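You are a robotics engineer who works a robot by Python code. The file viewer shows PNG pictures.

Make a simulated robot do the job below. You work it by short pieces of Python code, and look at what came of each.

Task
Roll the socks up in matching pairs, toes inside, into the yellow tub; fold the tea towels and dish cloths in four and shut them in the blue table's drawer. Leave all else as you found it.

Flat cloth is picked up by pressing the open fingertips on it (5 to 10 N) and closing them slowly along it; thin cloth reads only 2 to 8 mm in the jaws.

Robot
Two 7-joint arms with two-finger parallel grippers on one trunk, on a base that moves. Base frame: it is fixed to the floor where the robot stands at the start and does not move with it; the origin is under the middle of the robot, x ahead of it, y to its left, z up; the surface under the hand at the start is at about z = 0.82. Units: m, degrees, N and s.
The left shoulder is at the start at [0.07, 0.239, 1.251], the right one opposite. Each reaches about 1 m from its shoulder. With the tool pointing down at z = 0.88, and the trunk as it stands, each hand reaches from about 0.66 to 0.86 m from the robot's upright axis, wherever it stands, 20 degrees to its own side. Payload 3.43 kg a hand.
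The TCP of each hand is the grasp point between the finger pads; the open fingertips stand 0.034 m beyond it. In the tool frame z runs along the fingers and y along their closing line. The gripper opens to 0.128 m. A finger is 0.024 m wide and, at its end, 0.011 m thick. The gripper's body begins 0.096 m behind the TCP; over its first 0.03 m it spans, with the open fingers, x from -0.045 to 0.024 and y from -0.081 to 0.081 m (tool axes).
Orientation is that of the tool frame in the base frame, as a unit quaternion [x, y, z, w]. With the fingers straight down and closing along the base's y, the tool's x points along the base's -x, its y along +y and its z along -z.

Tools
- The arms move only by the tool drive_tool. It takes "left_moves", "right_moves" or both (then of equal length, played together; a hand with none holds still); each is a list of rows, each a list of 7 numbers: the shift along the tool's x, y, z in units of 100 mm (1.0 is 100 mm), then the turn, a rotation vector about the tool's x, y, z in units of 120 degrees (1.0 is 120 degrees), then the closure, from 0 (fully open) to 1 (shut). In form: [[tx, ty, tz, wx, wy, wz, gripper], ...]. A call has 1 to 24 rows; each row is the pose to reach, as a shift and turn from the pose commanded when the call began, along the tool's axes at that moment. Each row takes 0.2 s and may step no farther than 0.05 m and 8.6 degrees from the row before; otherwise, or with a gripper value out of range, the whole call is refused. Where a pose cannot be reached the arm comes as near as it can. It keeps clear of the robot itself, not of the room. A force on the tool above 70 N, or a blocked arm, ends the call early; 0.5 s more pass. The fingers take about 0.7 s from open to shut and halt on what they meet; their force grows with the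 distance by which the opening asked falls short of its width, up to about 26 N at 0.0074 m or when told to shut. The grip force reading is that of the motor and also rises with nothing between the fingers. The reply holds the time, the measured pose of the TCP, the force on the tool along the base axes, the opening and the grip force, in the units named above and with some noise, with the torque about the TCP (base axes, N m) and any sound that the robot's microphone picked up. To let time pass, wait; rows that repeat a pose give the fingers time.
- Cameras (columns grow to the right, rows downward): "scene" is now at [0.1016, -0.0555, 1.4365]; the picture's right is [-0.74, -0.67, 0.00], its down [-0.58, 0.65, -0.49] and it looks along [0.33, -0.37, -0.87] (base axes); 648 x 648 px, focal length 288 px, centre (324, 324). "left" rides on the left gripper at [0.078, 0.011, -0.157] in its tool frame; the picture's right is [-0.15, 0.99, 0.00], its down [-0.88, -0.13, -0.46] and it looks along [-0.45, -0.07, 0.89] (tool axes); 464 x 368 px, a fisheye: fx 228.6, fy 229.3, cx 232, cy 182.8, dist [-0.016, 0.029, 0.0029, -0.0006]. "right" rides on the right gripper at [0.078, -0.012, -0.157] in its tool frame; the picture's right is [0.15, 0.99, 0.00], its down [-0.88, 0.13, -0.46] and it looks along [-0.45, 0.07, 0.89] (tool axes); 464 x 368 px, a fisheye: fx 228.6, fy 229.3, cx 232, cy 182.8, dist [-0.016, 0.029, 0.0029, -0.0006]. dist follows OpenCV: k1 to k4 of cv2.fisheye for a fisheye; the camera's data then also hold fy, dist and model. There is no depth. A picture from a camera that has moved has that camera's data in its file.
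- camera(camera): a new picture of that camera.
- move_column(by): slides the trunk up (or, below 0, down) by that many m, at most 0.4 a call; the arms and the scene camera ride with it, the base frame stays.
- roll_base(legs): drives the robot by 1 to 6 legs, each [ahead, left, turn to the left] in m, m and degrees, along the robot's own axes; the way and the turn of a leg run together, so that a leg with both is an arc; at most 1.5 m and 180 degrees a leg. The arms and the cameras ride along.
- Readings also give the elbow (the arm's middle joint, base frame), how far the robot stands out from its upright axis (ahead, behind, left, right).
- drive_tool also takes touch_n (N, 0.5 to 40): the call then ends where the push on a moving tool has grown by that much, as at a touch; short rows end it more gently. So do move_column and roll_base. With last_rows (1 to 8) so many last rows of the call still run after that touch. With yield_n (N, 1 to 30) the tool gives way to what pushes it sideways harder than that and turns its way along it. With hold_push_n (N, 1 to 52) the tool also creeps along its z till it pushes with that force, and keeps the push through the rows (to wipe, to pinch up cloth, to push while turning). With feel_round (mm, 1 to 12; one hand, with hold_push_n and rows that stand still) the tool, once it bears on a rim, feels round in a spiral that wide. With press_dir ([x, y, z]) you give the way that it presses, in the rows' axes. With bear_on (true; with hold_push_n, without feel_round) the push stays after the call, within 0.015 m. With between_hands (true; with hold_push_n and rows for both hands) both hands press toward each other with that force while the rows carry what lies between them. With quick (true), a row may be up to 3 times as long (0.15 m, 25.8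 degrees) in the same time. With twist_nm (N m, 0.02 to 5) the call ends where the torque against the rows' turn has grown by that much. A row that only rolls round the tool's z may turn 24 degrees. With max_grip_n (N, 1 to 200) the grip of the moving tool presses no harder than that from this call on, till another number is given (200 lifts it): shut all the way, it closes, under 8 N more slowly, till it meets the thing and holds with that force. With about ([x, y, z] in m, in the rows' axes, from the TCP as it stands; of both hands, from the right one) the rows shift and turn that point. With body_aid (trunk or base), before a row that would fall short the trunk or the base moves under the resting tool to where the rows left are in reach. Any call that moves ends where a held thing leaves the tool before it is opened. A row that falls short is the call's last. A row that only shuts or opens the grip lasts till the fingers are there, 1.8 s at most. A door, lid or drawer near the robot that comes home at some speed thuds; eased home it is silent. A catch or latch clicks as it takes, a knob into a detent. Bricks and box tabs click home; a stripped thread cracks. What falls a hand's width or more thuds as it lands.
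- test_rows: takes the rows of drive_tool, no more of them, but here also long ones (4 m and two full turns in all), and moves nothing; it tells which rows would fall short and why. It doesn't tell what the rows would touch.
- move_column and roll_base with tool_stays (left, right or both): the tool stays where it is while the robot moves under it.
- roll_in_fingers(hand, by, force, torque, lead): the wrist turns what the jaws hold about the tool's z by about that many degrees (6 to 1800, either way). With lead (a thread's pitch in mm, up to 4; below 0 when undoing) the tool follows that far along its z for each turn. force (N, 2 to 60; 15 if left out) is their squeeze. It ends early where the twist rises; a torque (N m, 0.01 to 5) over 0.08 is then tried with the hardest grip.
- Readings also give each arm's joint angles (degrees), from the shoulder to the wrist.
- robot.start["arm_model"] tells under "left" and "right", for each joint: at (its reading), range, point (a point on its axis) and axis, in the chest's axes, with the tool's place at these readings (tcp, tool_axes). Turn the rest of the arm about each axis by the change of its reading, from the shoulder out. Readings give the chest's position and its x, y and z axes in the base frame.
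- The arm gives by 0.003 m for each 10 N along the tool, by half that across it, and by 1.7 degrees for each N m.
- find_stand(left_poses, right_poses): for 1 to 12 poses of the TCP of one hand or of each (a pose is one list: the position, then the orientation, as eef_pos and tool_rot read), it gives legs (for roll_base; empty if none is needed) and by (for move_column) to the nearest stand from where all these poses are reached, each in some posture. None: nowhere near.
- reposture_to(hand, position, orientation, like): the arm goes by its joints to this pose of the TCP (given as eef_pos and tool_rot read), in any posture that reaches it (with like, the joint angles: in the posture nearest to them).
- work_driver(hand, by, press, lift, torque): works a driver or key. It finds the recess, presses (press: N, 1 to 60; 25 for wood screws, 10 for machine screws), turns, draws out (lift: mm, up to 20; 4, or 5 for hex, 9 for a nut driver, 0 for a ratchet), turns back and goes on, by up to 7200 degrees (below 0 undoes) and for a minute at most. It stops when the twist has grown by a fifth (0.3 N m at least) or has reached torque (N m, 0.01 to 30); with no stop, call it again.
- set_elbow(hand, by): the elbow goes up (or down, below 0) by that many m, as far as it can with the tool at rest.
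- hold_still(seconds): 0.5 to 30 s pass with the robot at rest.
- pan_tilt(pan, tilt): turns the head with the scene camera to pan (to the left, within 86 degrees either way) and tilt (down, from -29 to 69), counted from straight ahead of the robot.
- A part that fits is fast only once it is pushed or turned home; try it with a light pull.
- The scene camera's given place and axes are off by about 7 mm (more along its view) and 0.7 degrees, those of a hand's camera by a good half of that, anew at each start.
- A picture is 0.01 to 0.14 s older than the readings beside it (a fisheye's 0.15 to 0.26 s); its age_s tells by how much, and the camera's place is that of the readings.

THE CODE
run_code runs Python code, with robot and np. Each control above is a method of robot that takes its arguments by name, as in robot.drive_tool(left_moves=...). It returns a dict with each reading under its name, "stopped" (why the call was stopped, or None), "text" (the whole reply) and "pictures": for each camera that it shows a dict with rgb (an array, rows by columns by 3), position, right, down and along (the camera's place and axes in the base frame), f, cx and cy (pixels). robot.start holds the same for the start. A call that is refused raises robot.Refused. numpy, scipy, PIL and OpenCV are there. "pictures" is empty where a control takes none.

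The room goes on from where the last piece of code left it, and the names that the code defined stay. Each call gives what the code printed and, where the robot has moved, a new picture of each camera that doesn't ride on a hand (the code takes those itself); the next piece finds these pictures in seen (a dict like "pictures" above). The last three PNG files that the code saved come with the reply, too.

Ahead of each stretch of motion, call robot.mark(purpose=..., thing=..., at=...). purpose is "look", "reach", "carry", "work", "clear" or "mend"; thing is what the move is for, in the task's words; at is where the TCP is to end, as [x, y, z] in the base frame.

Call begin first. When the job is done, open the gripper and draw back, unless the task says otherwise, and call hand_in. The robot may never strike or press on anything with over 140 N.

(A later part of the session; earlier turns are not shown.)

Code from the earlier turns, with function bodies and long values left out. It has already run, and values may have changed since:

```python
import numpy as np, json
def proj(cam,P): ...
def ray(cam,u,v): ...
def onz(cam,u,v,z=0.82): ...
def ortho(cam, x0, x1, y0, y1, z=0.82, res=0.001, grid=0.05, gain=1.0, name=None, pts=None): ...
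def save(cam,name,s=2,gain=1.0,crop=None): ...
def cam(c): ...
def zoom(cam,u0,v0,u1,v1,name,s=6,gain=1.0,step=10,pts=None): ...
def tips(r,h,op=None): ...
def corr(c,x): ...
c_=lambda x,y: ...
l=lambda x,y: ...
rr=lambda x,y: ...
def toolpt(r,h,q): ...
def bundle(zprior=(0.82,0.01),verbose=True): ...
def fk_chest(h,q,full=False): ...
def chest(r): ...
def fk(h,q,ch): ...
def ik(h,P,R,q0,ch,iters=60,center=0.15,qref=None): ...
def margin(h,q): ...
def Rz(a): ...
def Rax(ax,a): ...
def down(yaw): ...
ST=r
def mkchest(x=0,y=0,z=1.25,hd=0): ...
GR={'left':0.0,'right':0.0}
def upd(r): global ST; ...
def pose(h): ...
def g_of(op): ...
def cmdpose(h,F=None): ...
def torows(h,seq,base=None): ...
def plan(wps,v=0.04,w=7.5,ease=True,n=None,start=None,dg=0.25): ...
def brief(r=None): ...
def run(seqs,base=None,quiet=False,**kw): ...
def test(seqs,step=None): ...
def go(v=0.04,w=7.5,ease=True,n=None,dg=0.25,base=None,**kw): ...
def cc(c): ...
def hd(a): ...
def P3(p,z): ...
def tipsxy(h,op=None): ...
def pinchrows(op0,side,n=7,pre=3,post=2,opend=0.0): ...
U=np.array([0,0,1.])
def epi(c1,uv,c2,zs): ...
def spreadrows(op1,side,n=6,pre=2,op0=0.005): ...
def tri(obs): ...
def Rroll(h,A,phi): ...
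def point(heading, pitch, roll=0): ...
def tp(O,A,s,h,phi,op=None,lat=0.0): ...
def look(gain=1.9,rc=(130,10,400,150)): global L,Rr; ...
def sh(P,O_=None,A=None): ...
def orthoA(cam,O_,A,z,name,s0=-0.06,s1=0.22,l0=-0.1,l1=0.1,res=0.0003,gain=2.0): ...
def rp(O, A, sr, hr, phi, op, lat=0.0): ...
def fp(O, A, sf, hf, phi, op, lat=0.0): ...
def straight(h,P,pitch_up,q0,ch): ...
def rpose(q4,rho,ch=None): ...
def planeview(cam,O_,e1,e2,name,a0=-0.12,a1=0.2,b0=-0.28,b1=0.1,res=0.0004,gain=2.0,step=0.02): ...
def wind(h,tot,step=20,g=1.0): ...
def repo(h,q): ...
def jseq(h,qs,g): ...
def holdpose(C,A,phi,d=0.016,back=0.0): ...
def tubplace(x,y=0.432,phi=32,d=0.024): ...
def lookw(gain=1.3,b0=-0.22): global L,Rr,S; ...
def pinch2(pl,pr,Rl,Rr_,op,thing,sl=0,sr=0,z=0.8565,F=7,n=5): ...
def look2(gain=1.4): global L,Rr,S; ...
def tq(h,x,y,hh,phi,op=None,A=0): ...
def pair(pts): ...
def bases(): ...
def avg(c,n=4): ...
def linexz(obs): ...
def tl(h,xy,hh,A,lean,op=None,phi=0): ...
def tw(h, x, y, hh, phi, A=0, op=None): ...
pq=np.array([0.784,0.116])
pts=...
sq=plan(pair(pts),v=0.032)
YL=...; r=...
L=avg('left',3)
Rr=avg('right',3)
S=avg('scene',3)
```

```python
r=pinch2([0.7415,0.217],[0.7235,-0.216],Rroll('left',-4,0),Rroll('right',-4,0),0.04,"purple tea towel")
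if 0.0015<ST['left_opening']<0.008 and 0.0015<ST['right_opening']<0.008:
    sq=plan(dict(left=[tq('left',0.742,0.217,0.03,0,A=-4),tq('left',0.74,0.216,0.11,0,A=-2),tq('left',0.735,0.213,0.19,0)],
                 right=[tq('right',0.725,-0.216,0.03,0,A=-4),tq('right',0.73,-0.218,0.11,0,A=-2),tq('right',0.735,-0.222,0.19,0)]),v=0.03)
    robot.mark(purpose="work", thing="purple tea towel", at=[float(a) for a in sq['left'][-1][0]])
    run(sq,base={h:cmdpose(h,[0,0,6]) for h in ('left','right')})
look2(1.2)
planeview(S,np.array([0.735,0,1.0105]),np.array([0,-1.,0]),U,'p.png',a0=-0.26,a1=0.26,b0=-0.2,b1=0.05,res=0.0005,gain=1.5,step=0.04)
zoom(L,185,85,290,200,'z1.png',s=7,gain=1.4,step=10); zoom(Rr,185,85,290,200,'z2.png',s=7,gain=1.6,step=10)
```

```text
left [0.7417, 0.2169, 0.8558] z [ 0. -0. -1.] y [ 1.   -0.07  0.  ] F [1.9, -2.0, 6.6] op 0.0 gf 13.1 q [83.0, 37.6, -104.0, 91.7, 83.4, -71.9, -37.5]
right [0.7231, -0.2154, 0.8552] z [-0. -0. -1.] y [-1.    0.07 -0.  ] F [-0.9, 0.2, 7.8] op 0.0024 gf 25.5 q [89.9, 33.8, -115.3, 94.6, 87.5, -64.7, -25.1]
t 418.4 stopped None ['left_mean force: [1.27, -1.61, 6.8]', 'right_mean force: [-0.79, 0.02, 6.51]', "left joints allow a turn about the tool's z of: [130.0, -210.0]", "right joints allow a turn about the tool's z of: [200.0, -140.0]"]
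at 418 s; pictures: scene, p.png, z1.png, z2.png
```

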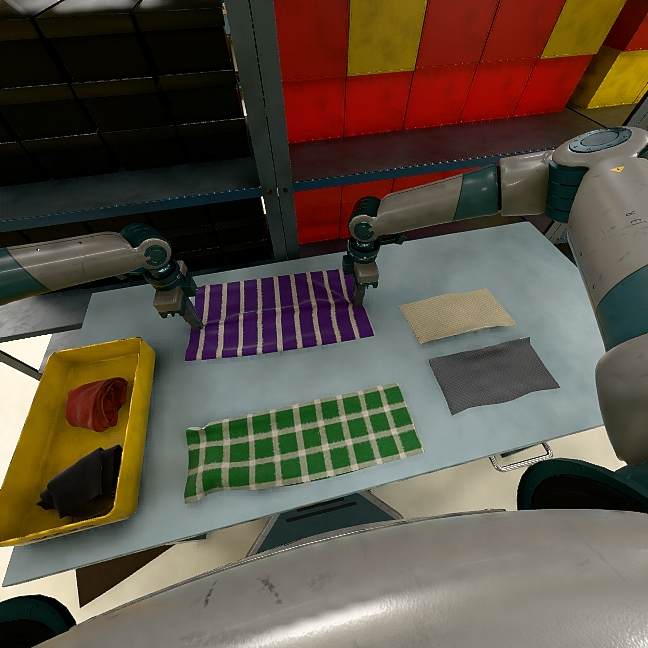

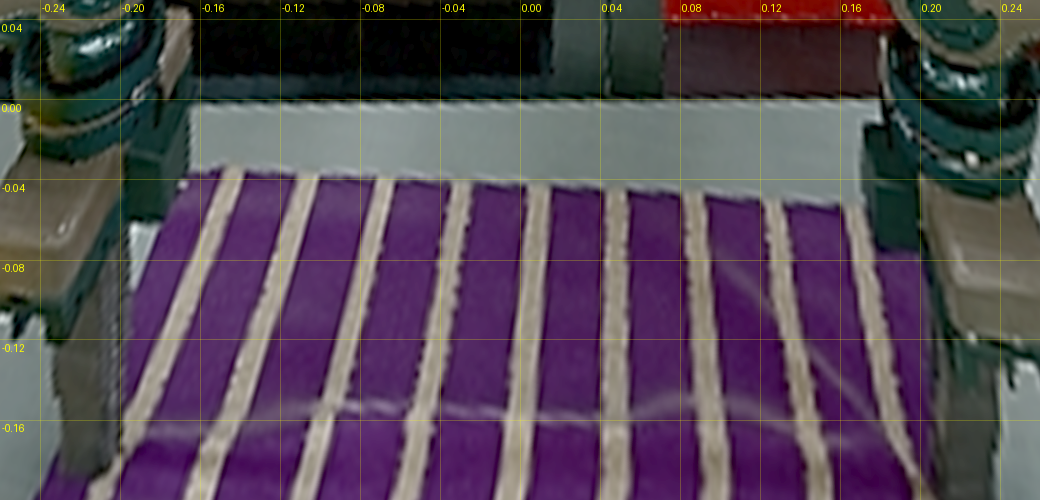

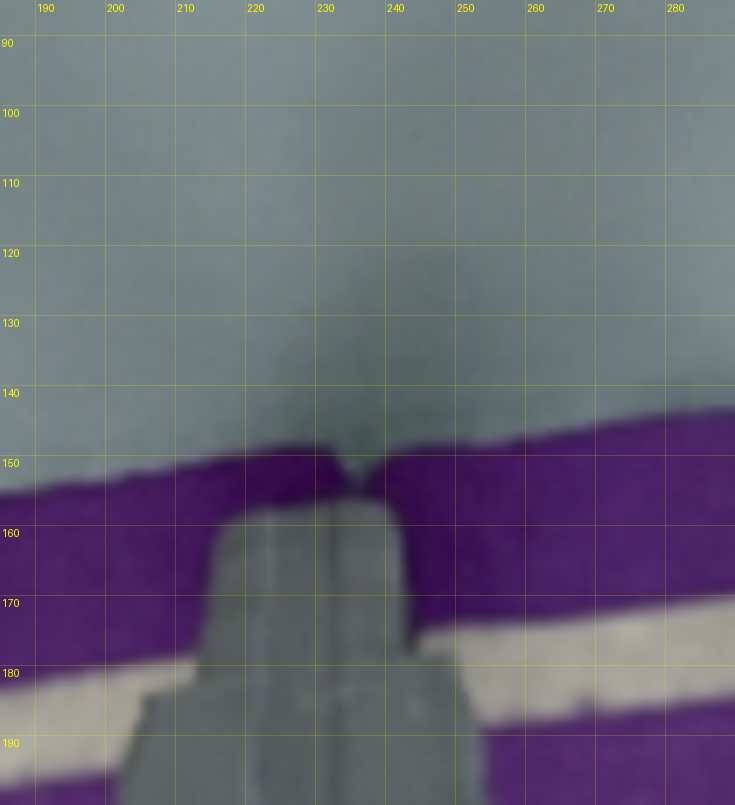

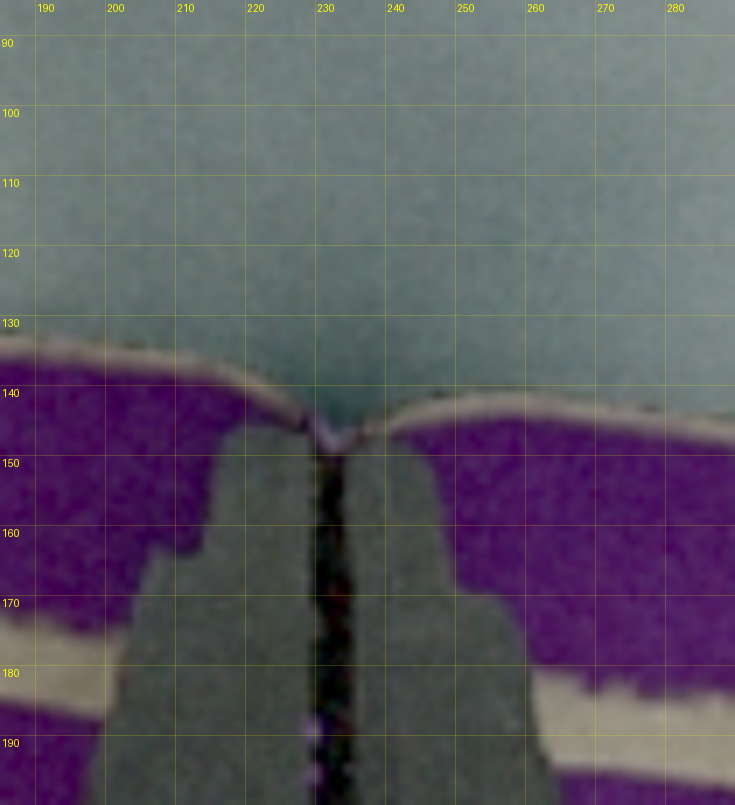

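```python
robot.mark(purpose="mend", thing="purple tea towel", at=[0.742,0.217,0.8565])
run(plan(dict(left=[tq('left',0.7417,0.217,0.012,0,0.006,A=-4),tq('left',0.7417,0.217,0.03,0,0.045,A=-4)]),v=0.02,dg=0.2),base={'left':cmdpose('left',[0,0,6])})
L=avg('left',2); S=cc('scene'); ortho(S,0.45,0.96,-0.35,0.35,res=0.0007,name='o.png',gain=1.3)
ortho(L,0.57,0.93,0.08,0.30,res=0.0004,grid=0.02,name='o1.png',gain=1.2)
zoom(L,80,110,380,270,'z1.png',s=4,gain=1.5,step=0)
```

```text
left [0.7411, 0.2175, 0.883] z [-0. -0. -1.] y [ 1.   -0.07  0.  ] F [0.9, -1.1, -0.1] op 0.045 gf 0.1 q [85.0, 38.5, -102.8, 93.5, 84.8, -74.2, -37.3]
right [0.7231, -0.2154, 0.8552] z [-0. -0. -1.] y [-1.    0.07  0.  ] F [-1.3, -0.4, 7.8] op 0.0024 gf 25.2 q [89.9, 33.8, -115.3, 94.7, 87.5, -64.8, -25.1]
t 420.0 stopped None ["left joints allow a turn about the tool's z of: [130.0, -210.0]"]
at 420 s; pictures: scene, o.png, o1.png, z1.png
```

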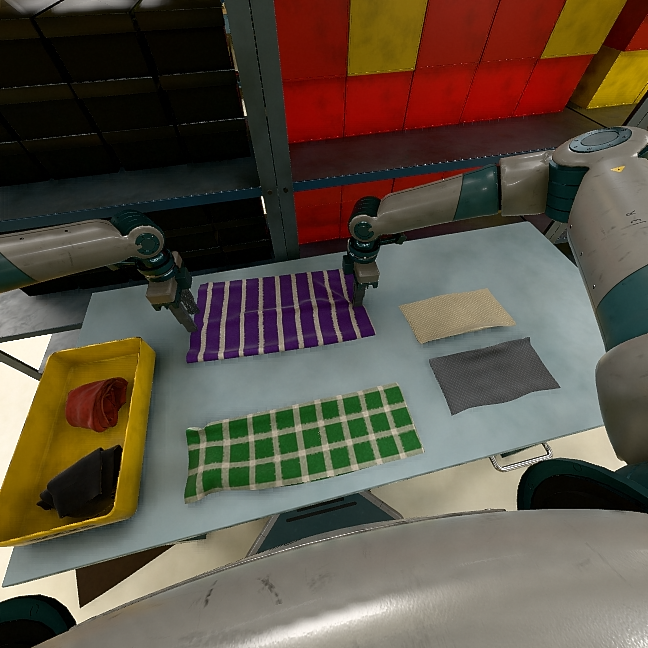

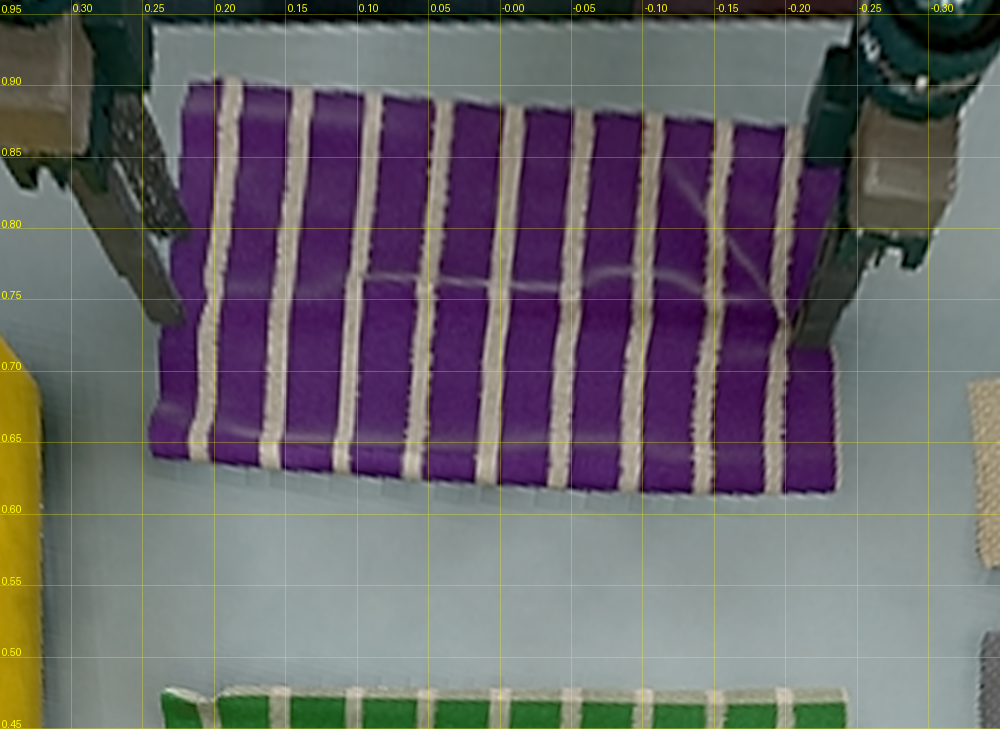

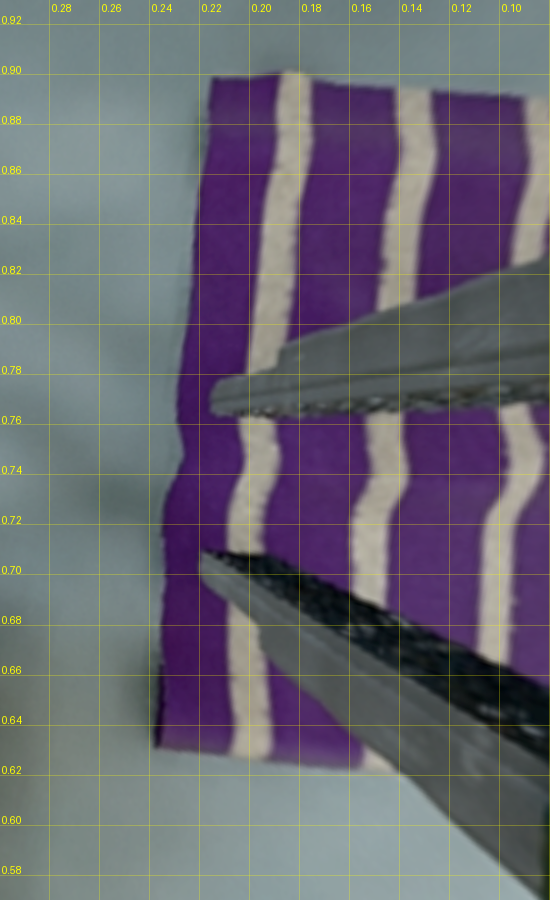

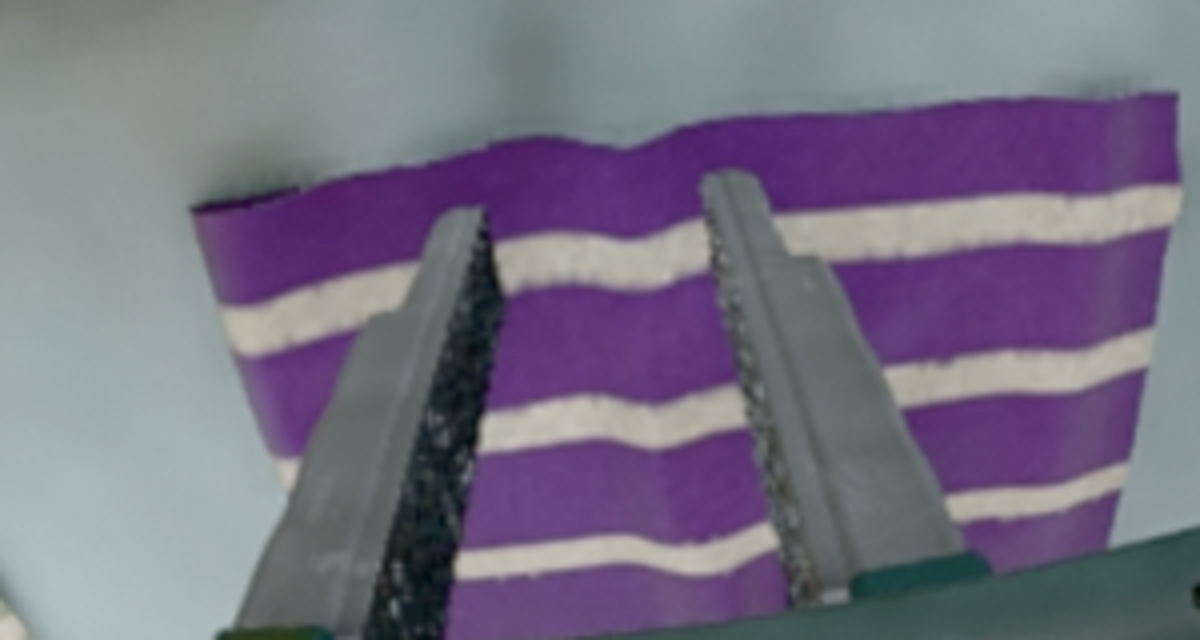

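```python
robot.mark(purpose="mend", thing="purple tea towel", at=[0.747,0.213,0.8565])
run(plan(dict(left=[(P3([0.747,0.213],0.866),Rroll('left',-4,0),0.042),(P3([0.747,0.213],0.8565),Rroll('left',-4,0),0.042)]),v=0.018),quiet=True)
r=upd(robot.drive_tool(hold_push_n=7,left_moves=pinchrows(0.042,0,n=6,pre=3))); GR['left']=1.; brief()
if 0.0015<ST['left_opening']<0.008 and 0.0015<ST['right_opening']<0.008:
    sq=plan(dict(left=[tq('left',0.746,0.213,0.03,0,A=-4),tq('left',0.74,0.213,0.11,0,A=-2),tq('left',0.735,0.212,0.19,0)],
                 right=[tq('right',0.725,-0.216,0.03,0,A=-4),tq('right',0.73,-0.218,0.11,0,A=-2),tq('right',0.735,-0.221,0.19,0)]),v=0.03)
    robot.mark(purpose="work", thing="purple tea towel", at=[float(a) for a in sq['left'][-1][0]])
    run(sq,base={h:cmdpose(h,[0,0,6]) for h in ('left','right')})
look2(1.2)
planeview(S,np.array([0.735,0,1.0105]),np.array([0,-1.,0]),U,'p.png',a0=-0.26,a1=0.26,b0=-0.2,b1=0.05,res=0.0005,gain=1.5,step=0.04)
zoom(L,185,85,290,200,'z1.png',s=7,gain=1.4,step=10); zoom(Rr,185,85,290,200,'z2.png',s=7,gain=1.6,step=10)
```

```text
left [0.7474, 0.2121, 0.8557] z [ 0.    0.01 -1.  ] y [ 1.   -0.08  0.  ] F [-0.5, -1.4, 6.5] op 0.0024 gf 21.7 q [82.4, 36.6, -102.9, 90.4, 83.0, -72.7, -38.3]
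right [0.723, -0.2154, 0.8552] z [-0. -0. -1.] y [-1.    0.07 -0.  ] F [-0.7, -0.1, 7.8] op 0.0024 gf 25.5 q [89.9, 33.8, -115.3, 94.6, 87.5, -64.8, -25.1]
t 424.0 stopped None ['left_mean force: [-0.26, -0.88, 6.7]', 'right_mean force: [-0.65, -0.01, 7.48]', "left joints allow a turn about the tool's z of: [130.0, -210.0]"]
left [0.7358, 0.212, 1.0427] z [-0. -0. -1.] y [ 1.    0.01 -0.  ] F [-0.3, -2.2, -0.7] op 0.0024 gf 21.8 q [97.0, 40.2, -96.0, 98.0, 95.1, -87.8, -31.9]
right [0.7351, -0.2218, 1.044] z [ 0.  0. -1.] y [-1.  0.  0.] F [-0.2, 1.5, 0.4] op 0.0024 gf 25.7 q [104.9, 37.1, -107.8, 97.4, 100.7, -79.7, -33.0]
t 426.3 stopped None ["left joints allow a turn about the tool's z of: [140.0, -200.0]", "right joints allow a turn about the tool's z of: [220.0, -140.0]"]
at 427 s; pictures: scene, p.png, z1.png, z2.png
```

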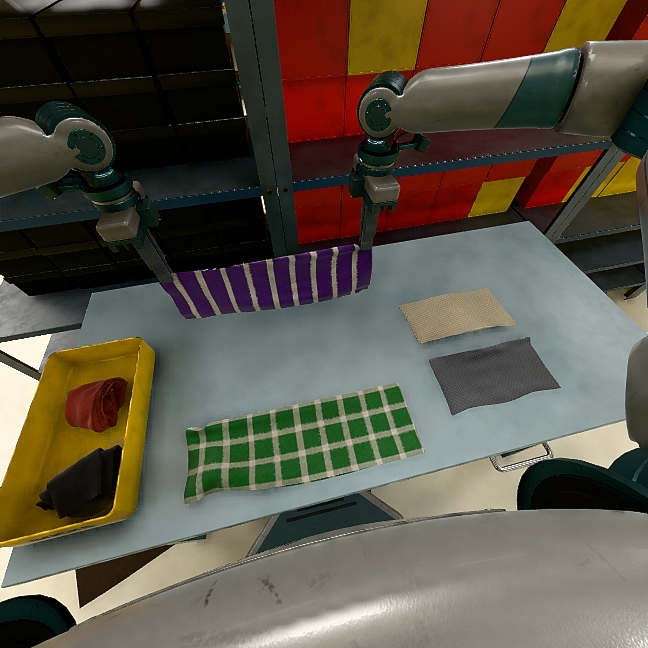

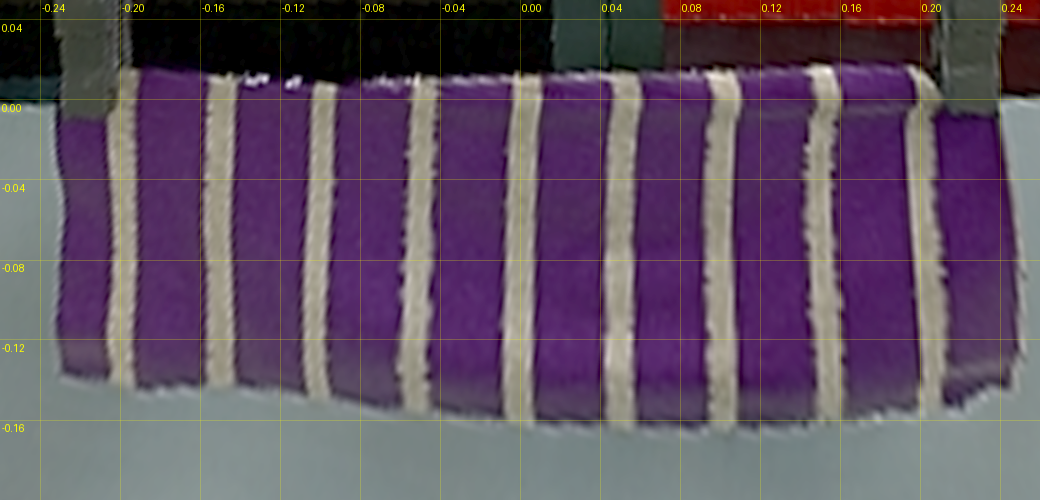

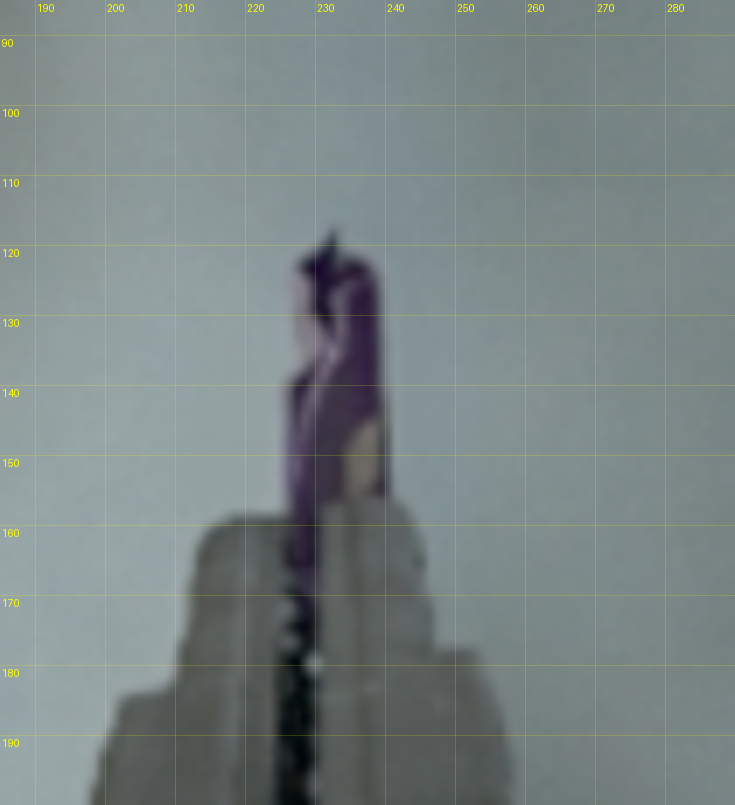

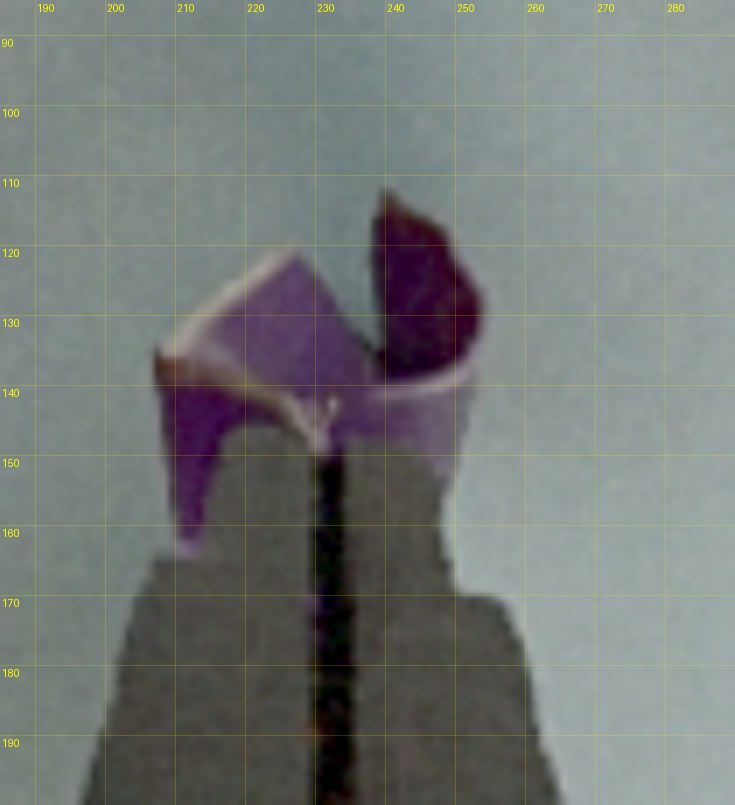

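```python
YL,YR=0.213,-0.222
pts=[(0.80,0.18,-6,None),(0.81,0.158,-12,None),(0.765,0.125,-20,None),(0.69,0.06,-31,None),(0.625,0.012,-38,None)]
sq=plan(pair(pts),v=0.024)
rel=[(0.623,0.018,-38,0.018),(0.59,0.04,-32,0.022),(0.535,0.09,-8,0.04)]
r=test(plan(pair(pts+rel),v=0.024))
if 'fall short' not in r['text'] and len(sq['left'])<30:
    robot.mark(purpose="work", thing="purple tea towel", at=[float(a) for a in sq['left'][-1][0]])
    r=run(sq)
    if not r['stopped']:
        sq=plan(pair(rel),v=0.03,dg=0.08)
        robot.mark(purpose="clear", thing="purple tea towel", at=[float(a) for a in sq['left'][-1][0]])
        run(sq)
    look2(1.2); ortho(S,0.28,0.85,-0.35,0.35,res=0.0007,name='o.png',gain=1.2)
```

```text
21 rows: every row is in reach
left [0.6038, 0.2125, 0.86] z [ 0.62 -0.   -0.79] y [ 0.79 -0.    0.62] F [2.0, -5.3, 0.2] op 0.0024 gf 22.5 q [70.9, 50.0, -111.3, 137.9, 15.7, -82.6, 12.1]
right [0.6041, -0.2222, 0.8597] z [ 0.61  0.   -0.79] y [-0.79  0.   -0.61] F [0.2, 3.4, 0.9] op 0.0021 gf 24.6 q [79.5, 44.9, -121.8, 137.2, 16.5, -80.8, 20.1]
t 431.1 stopped None ["left joints allow a turn about the tool's z of: [210.0, -270.0]", "right joints allow a turn about the tool's z of: [270.0, -210.0]"]
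left [0.5304, 0.2135, 0.9437] z [ 0.13  0.   -0.99] y [0.99 0.   0.13] F [0.8, -2.0, 0.1] op 0.0405 gf 0.1 q [86.9, 52.0, -101.9, 141.2, 69.5, -82.9, 1.8]
right [0.5305, -0.2222, 0.9439] z [ 0.13 -0.   -0.99] y [-0.99 -0.   -0.13] F [0.4, 0.3, 0.7] op 0.0411 gf 0.1 q [97.8, 47.0, -115.1, 140.4, 70.0, -74.5, 5.5]
t 433.6 stopped None ["left joints allow a turn about the tool's z of: [190.0, -180.0]", "right joints allow a turn about the tool's z of: [170.0, -190.0]"]
at 434 s; pictures: scene, l.png, r.png, o.png
```

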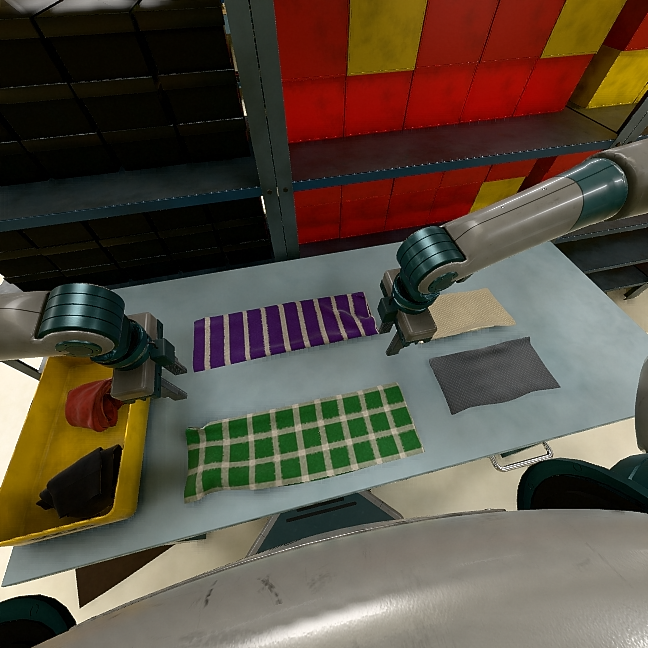

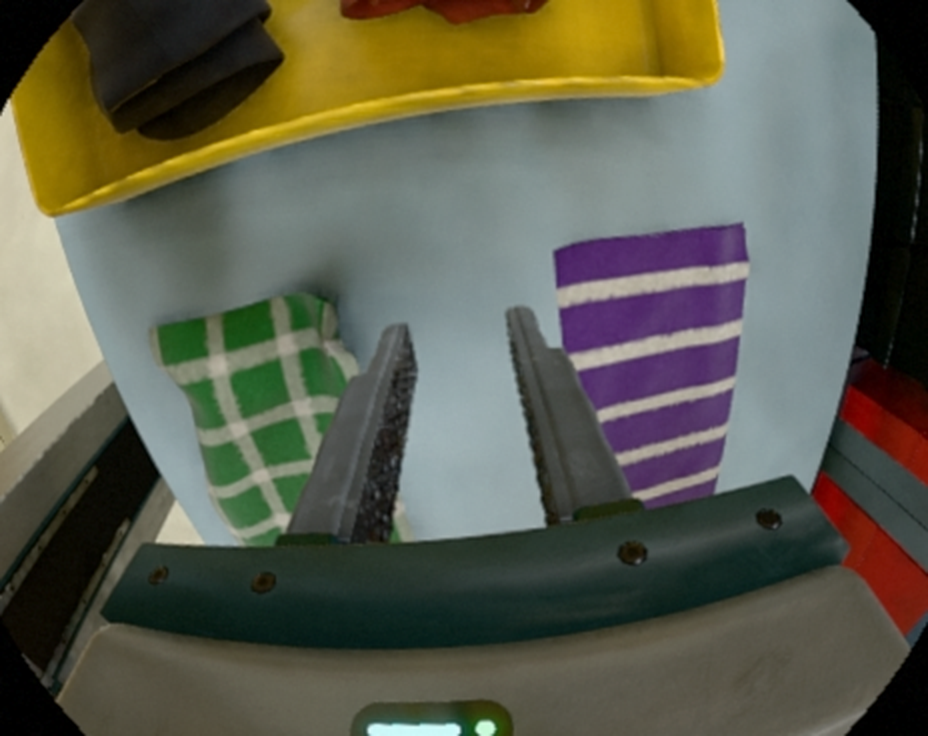

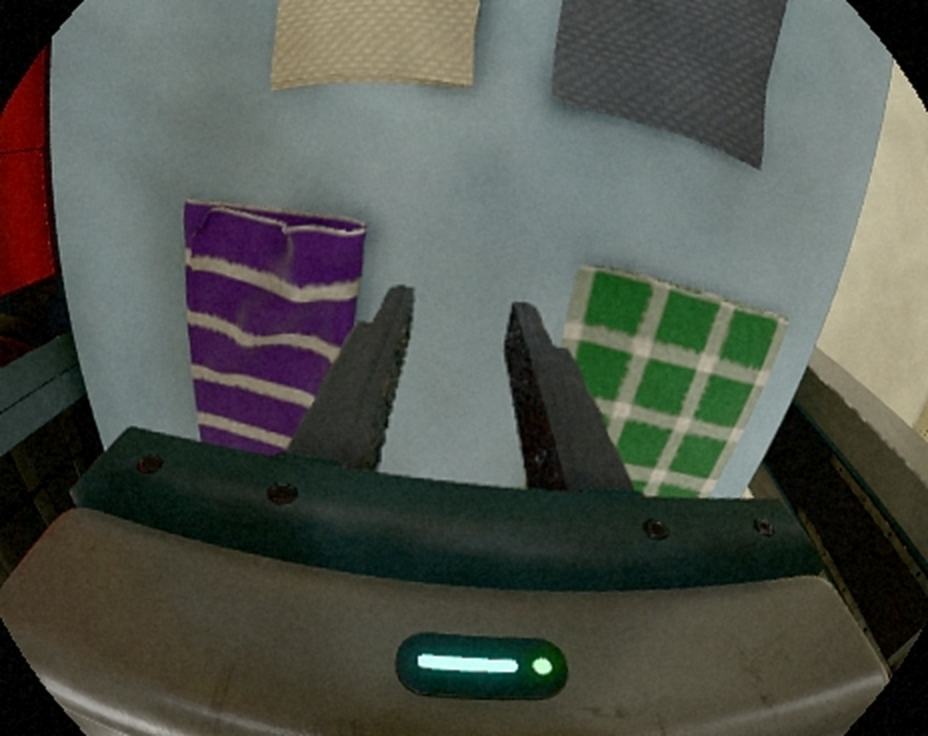

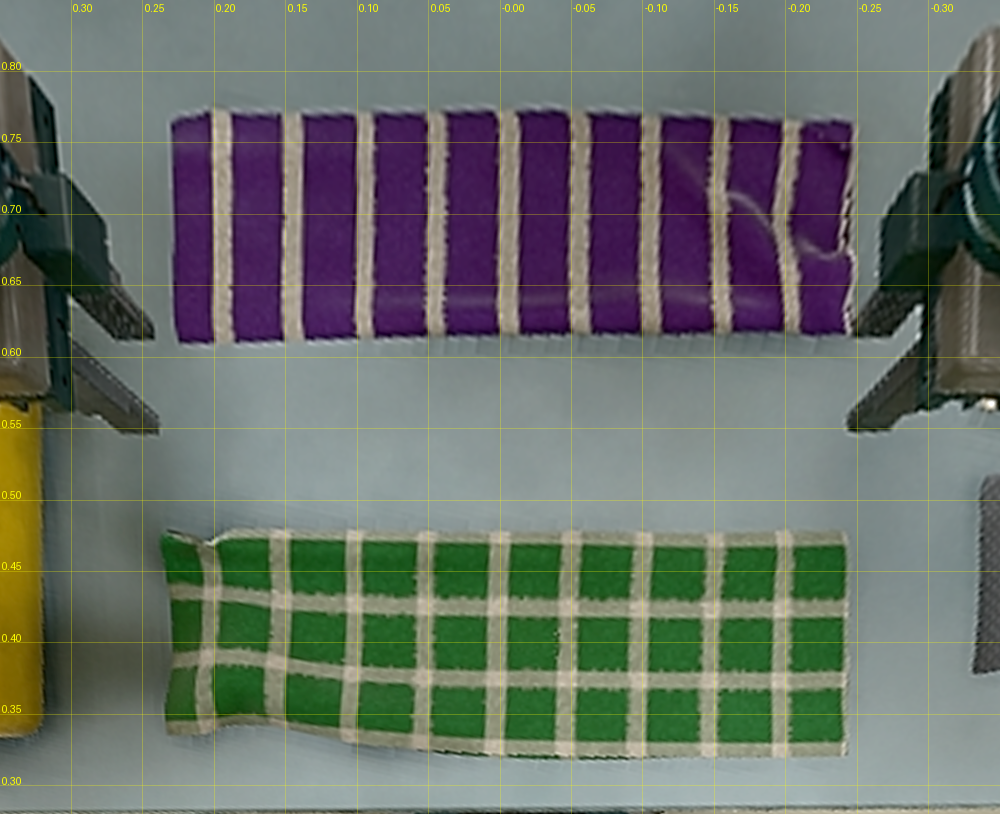

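```python
pc=np.array([0.69,-0.0115])
sq=plan(dict(right=[tq('right',0.62,-0.11,0.095,-4,0.05,A=-50),tq('right',pc[0],pc[1],0.05,0,0.05,A=-90)]),v=0.035,w=7.8)
r=test(sq)
if 'fall short' not in r['text'] and len(sq['right'])<20:
    robot.mark(purpose="reach", thing="purple tea towel", at=list(P3(pc,0.858)))
    run(sq); Rr=avg('right',2); save(Rr,'r.png',gain=1.3)
    ortho(Rr,0.58,0.80,-0.28,0.26,res=0.0005,grid=0.02,name='o2.png',gain=1.3,pts=[pc])
```

```text
13 rows: every row is in reach
left [0.5304, 0.2144, 0.9438] z [ 0.14  0.   -0.99] y [0.99 0.   0.14] F [0.6, -1.4, 0.0] op 0.0405 gf 0.0 q [86.9, 51.8, -103.0, 141.2, 68.6, -82.3, 2.2]
right [0.6902, -0.011, 0.9055] z [ 0. -0. -1.] y [-0.  1. -0.] F [-0.3, -0.1, 1.7] op 0.0501 gf 0.1 q [87.2, 14.2, -103.8, 93.4, 85.9, -75.8, 79.4]
t 437.4 stopped None ["right joints allow a turn about the tool's z of: [90.0, -250.0]"]
at 437 s; pictures: scene, r.png, o2.png
```

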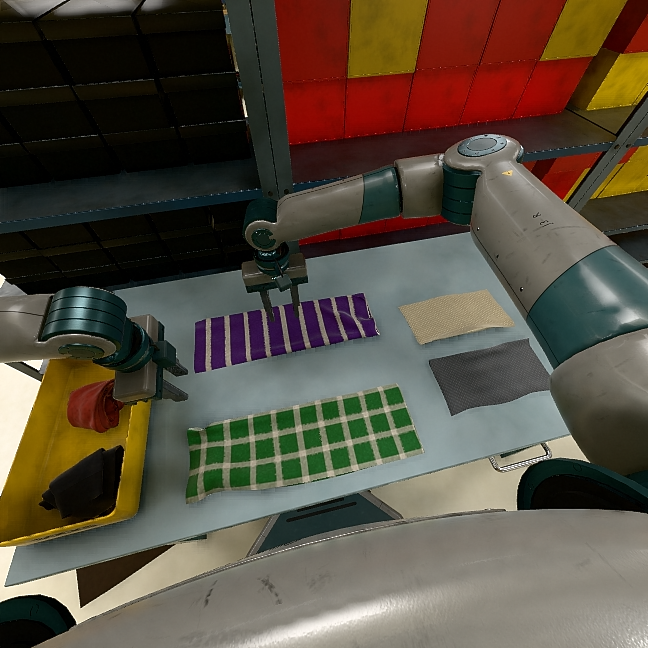

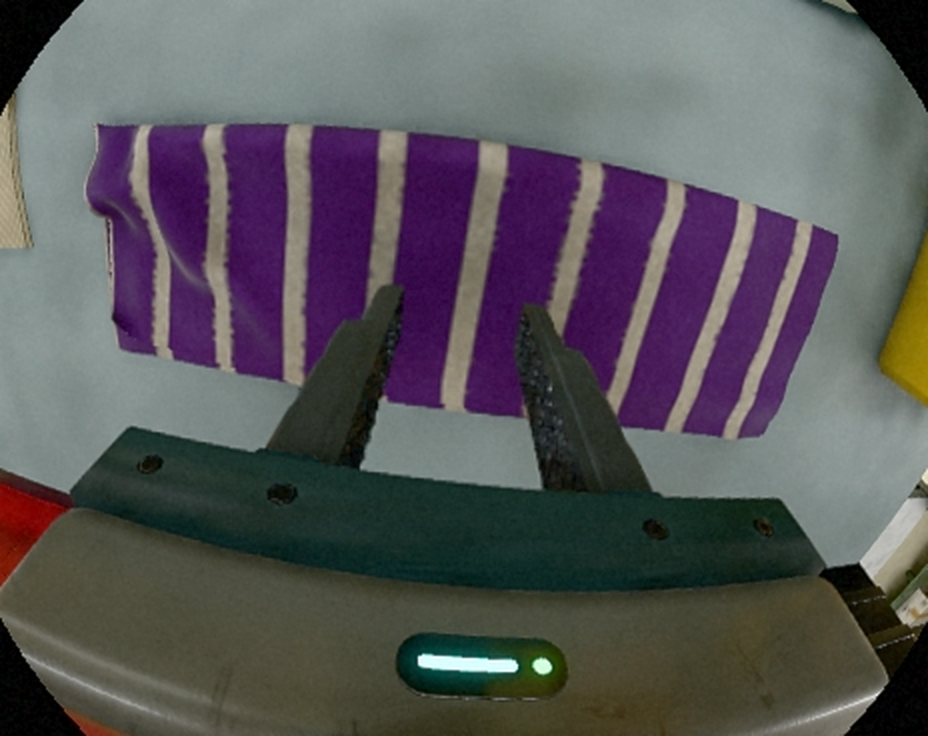

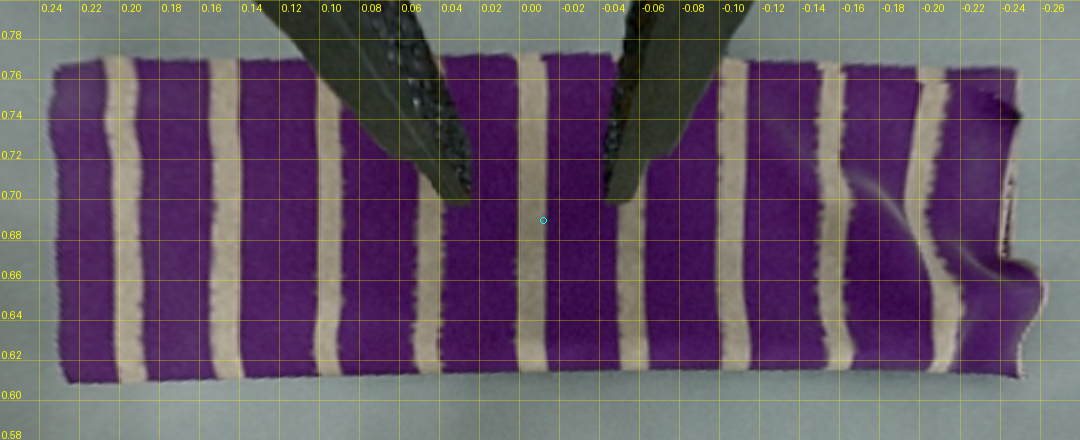

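```python
pc=np.array([0.696,-0.0105])
r=pinch2(None,pc,None,Rroll('right',-90,0),0.05,"purple tea towel",z=0.859,F=8,n=7)
Rr=avg('right',2); save(Rr,'r.png',gain=1.3); S=cc('scene'); zoom(S,175,265,395,385,'z.png',s=5,gain=1.7,step=0)
```

```text
left [0.5302, 0.2144, 0.9439] z [ 0.14  0.   -0.99] y [0.99 0.   0.14] F [0.7, -1.7, 0.1] op 0.0405 gf 0.1 q [86.9, 51.8, -103.0, 141.1, 68.6, -82.3, 2.1]
right [0.6953, -0.0102, 0.8556] z [ 0.  0. -1.] y [0. 1. 0.] F [-0.5, 0.0, 8.0] op 0.0021 gf 22.0 q [82.6, 13.2, -105.0, 89.5, 82.2, -73.2, 78.2]
t 442.8 stopped None ['left_mean force: [0.7, -1.44, 0.03]', 'right_mean force: [-0.66, -0.38, 7.4]', "right joints allow a turn about the tool's z of: [110.0, -250.0]"]
at 443 s; pictures: scene, r.png, z.png
```

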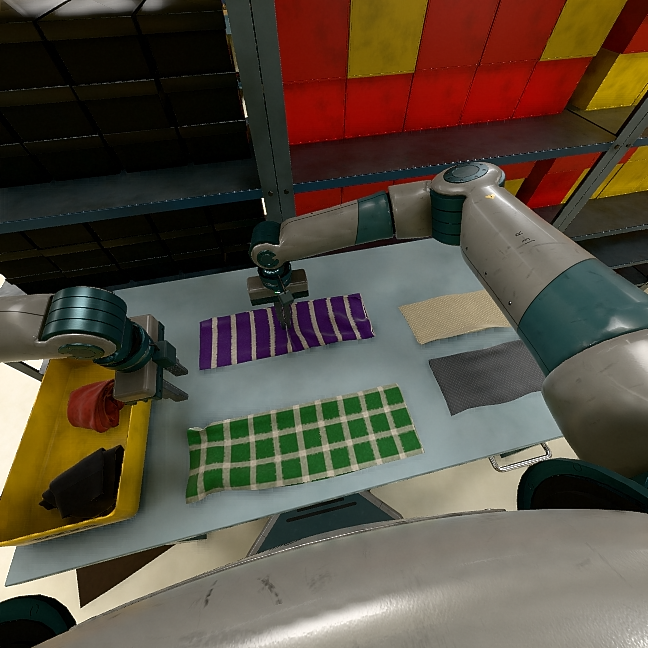

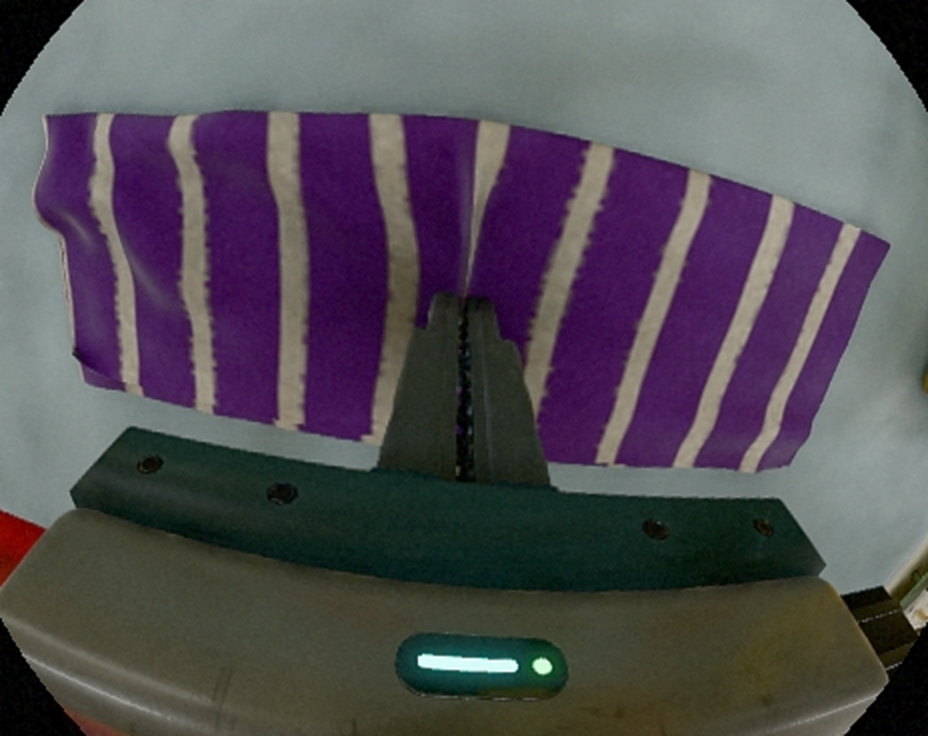

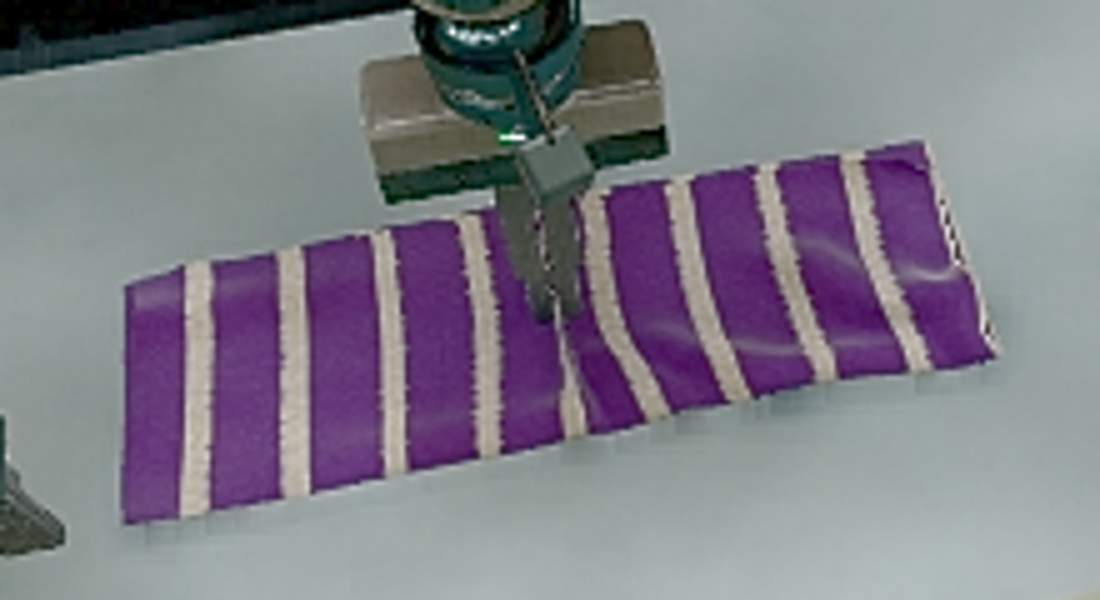

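```python
ortho(Rr,0.58,0.80,-0.28,0.26,res=0.0005,grid=0.02,name='o2.png',gain=1.5,pts=[pc])
S=avg('scene',3); ortho(S,0.58,0.80,-0.28,0.26,res=0.0005,grid=0.02,name='o1.png',gain=1.5)
L=avg('left',3); zoom(L,250,80,400,280,'z.png',s=5,gain=1.5,step=0)
```

```text
at 443 s; pictures: o2.png, o1.png, z.png
```

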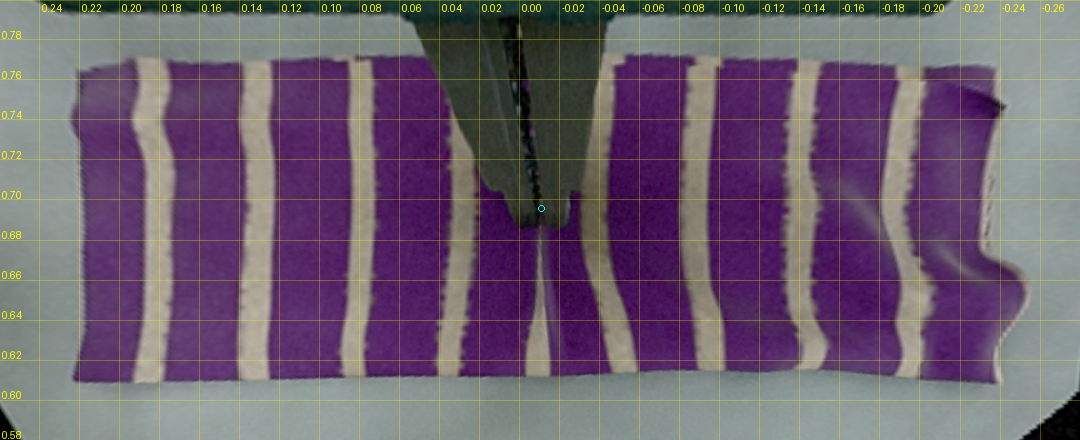

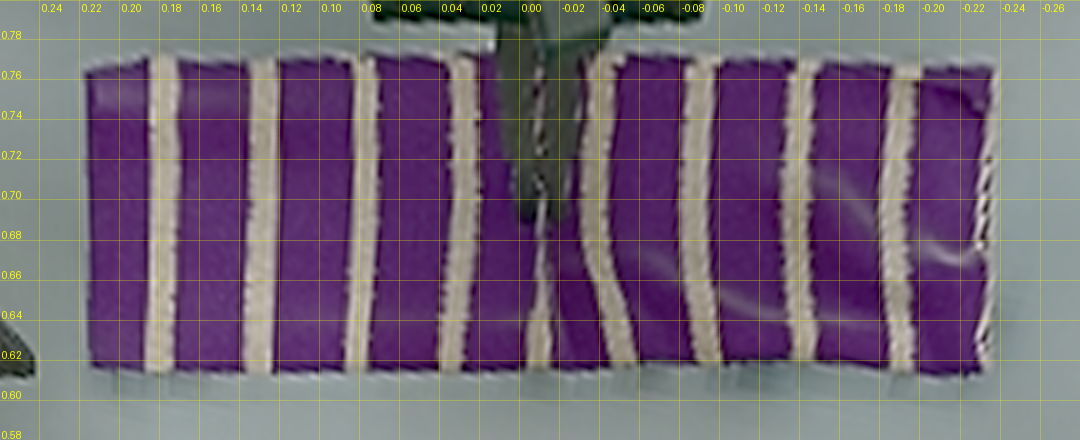

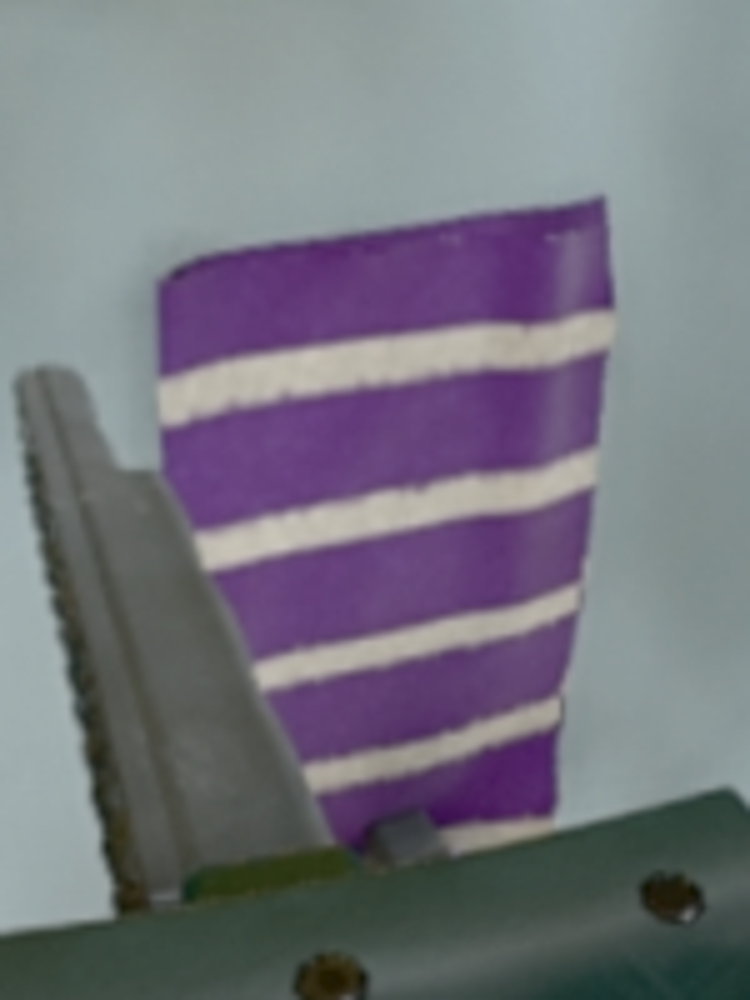

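```python
sq=plan(dict(right=[tq('right',0.696,-0.0105,0.03,0,A=-90),tq('right',0.696,-0.0105,0.11,0,A=-90)]),v=0.022)
robot.mark(purpose="work", thing="purple tea towel", at=[0.696,-0.0105,1.12])
run(sq,base={'right':cmdpose('right',[0,0,7])}); look2(1.3); zoom(S,175,225,395,385,'z.png',s=5,gain=1.7,step=0)
```

```text
left [0.5305, 0.2145, 0.9439] z [ 0.14  0.   -0.99] y [0.99 0.   0.14] F [0.9, -1.6, 0.3] op 0.0405 gf 0.1 q [87.2, 51.9, -102.8, 141.3, 69.0, -82.4, 2.2]
right [0.6967, -0.0111, 0.9639] z [-0.01  0.   -1.  ] y [0. 1. 0.] F [-0.8, -1.0, 0.8] op 0.0021 gf 22.1 q [91.2, 14.9, -99.8, 93.7, 90.7, -80.3, 78.3]
t 444.6 stopped None ["right joints allow a turn about the tool's z of: [90.0, -250.0]"]
at 445 s; pictures: scene, l.png, r.png, z.png
```

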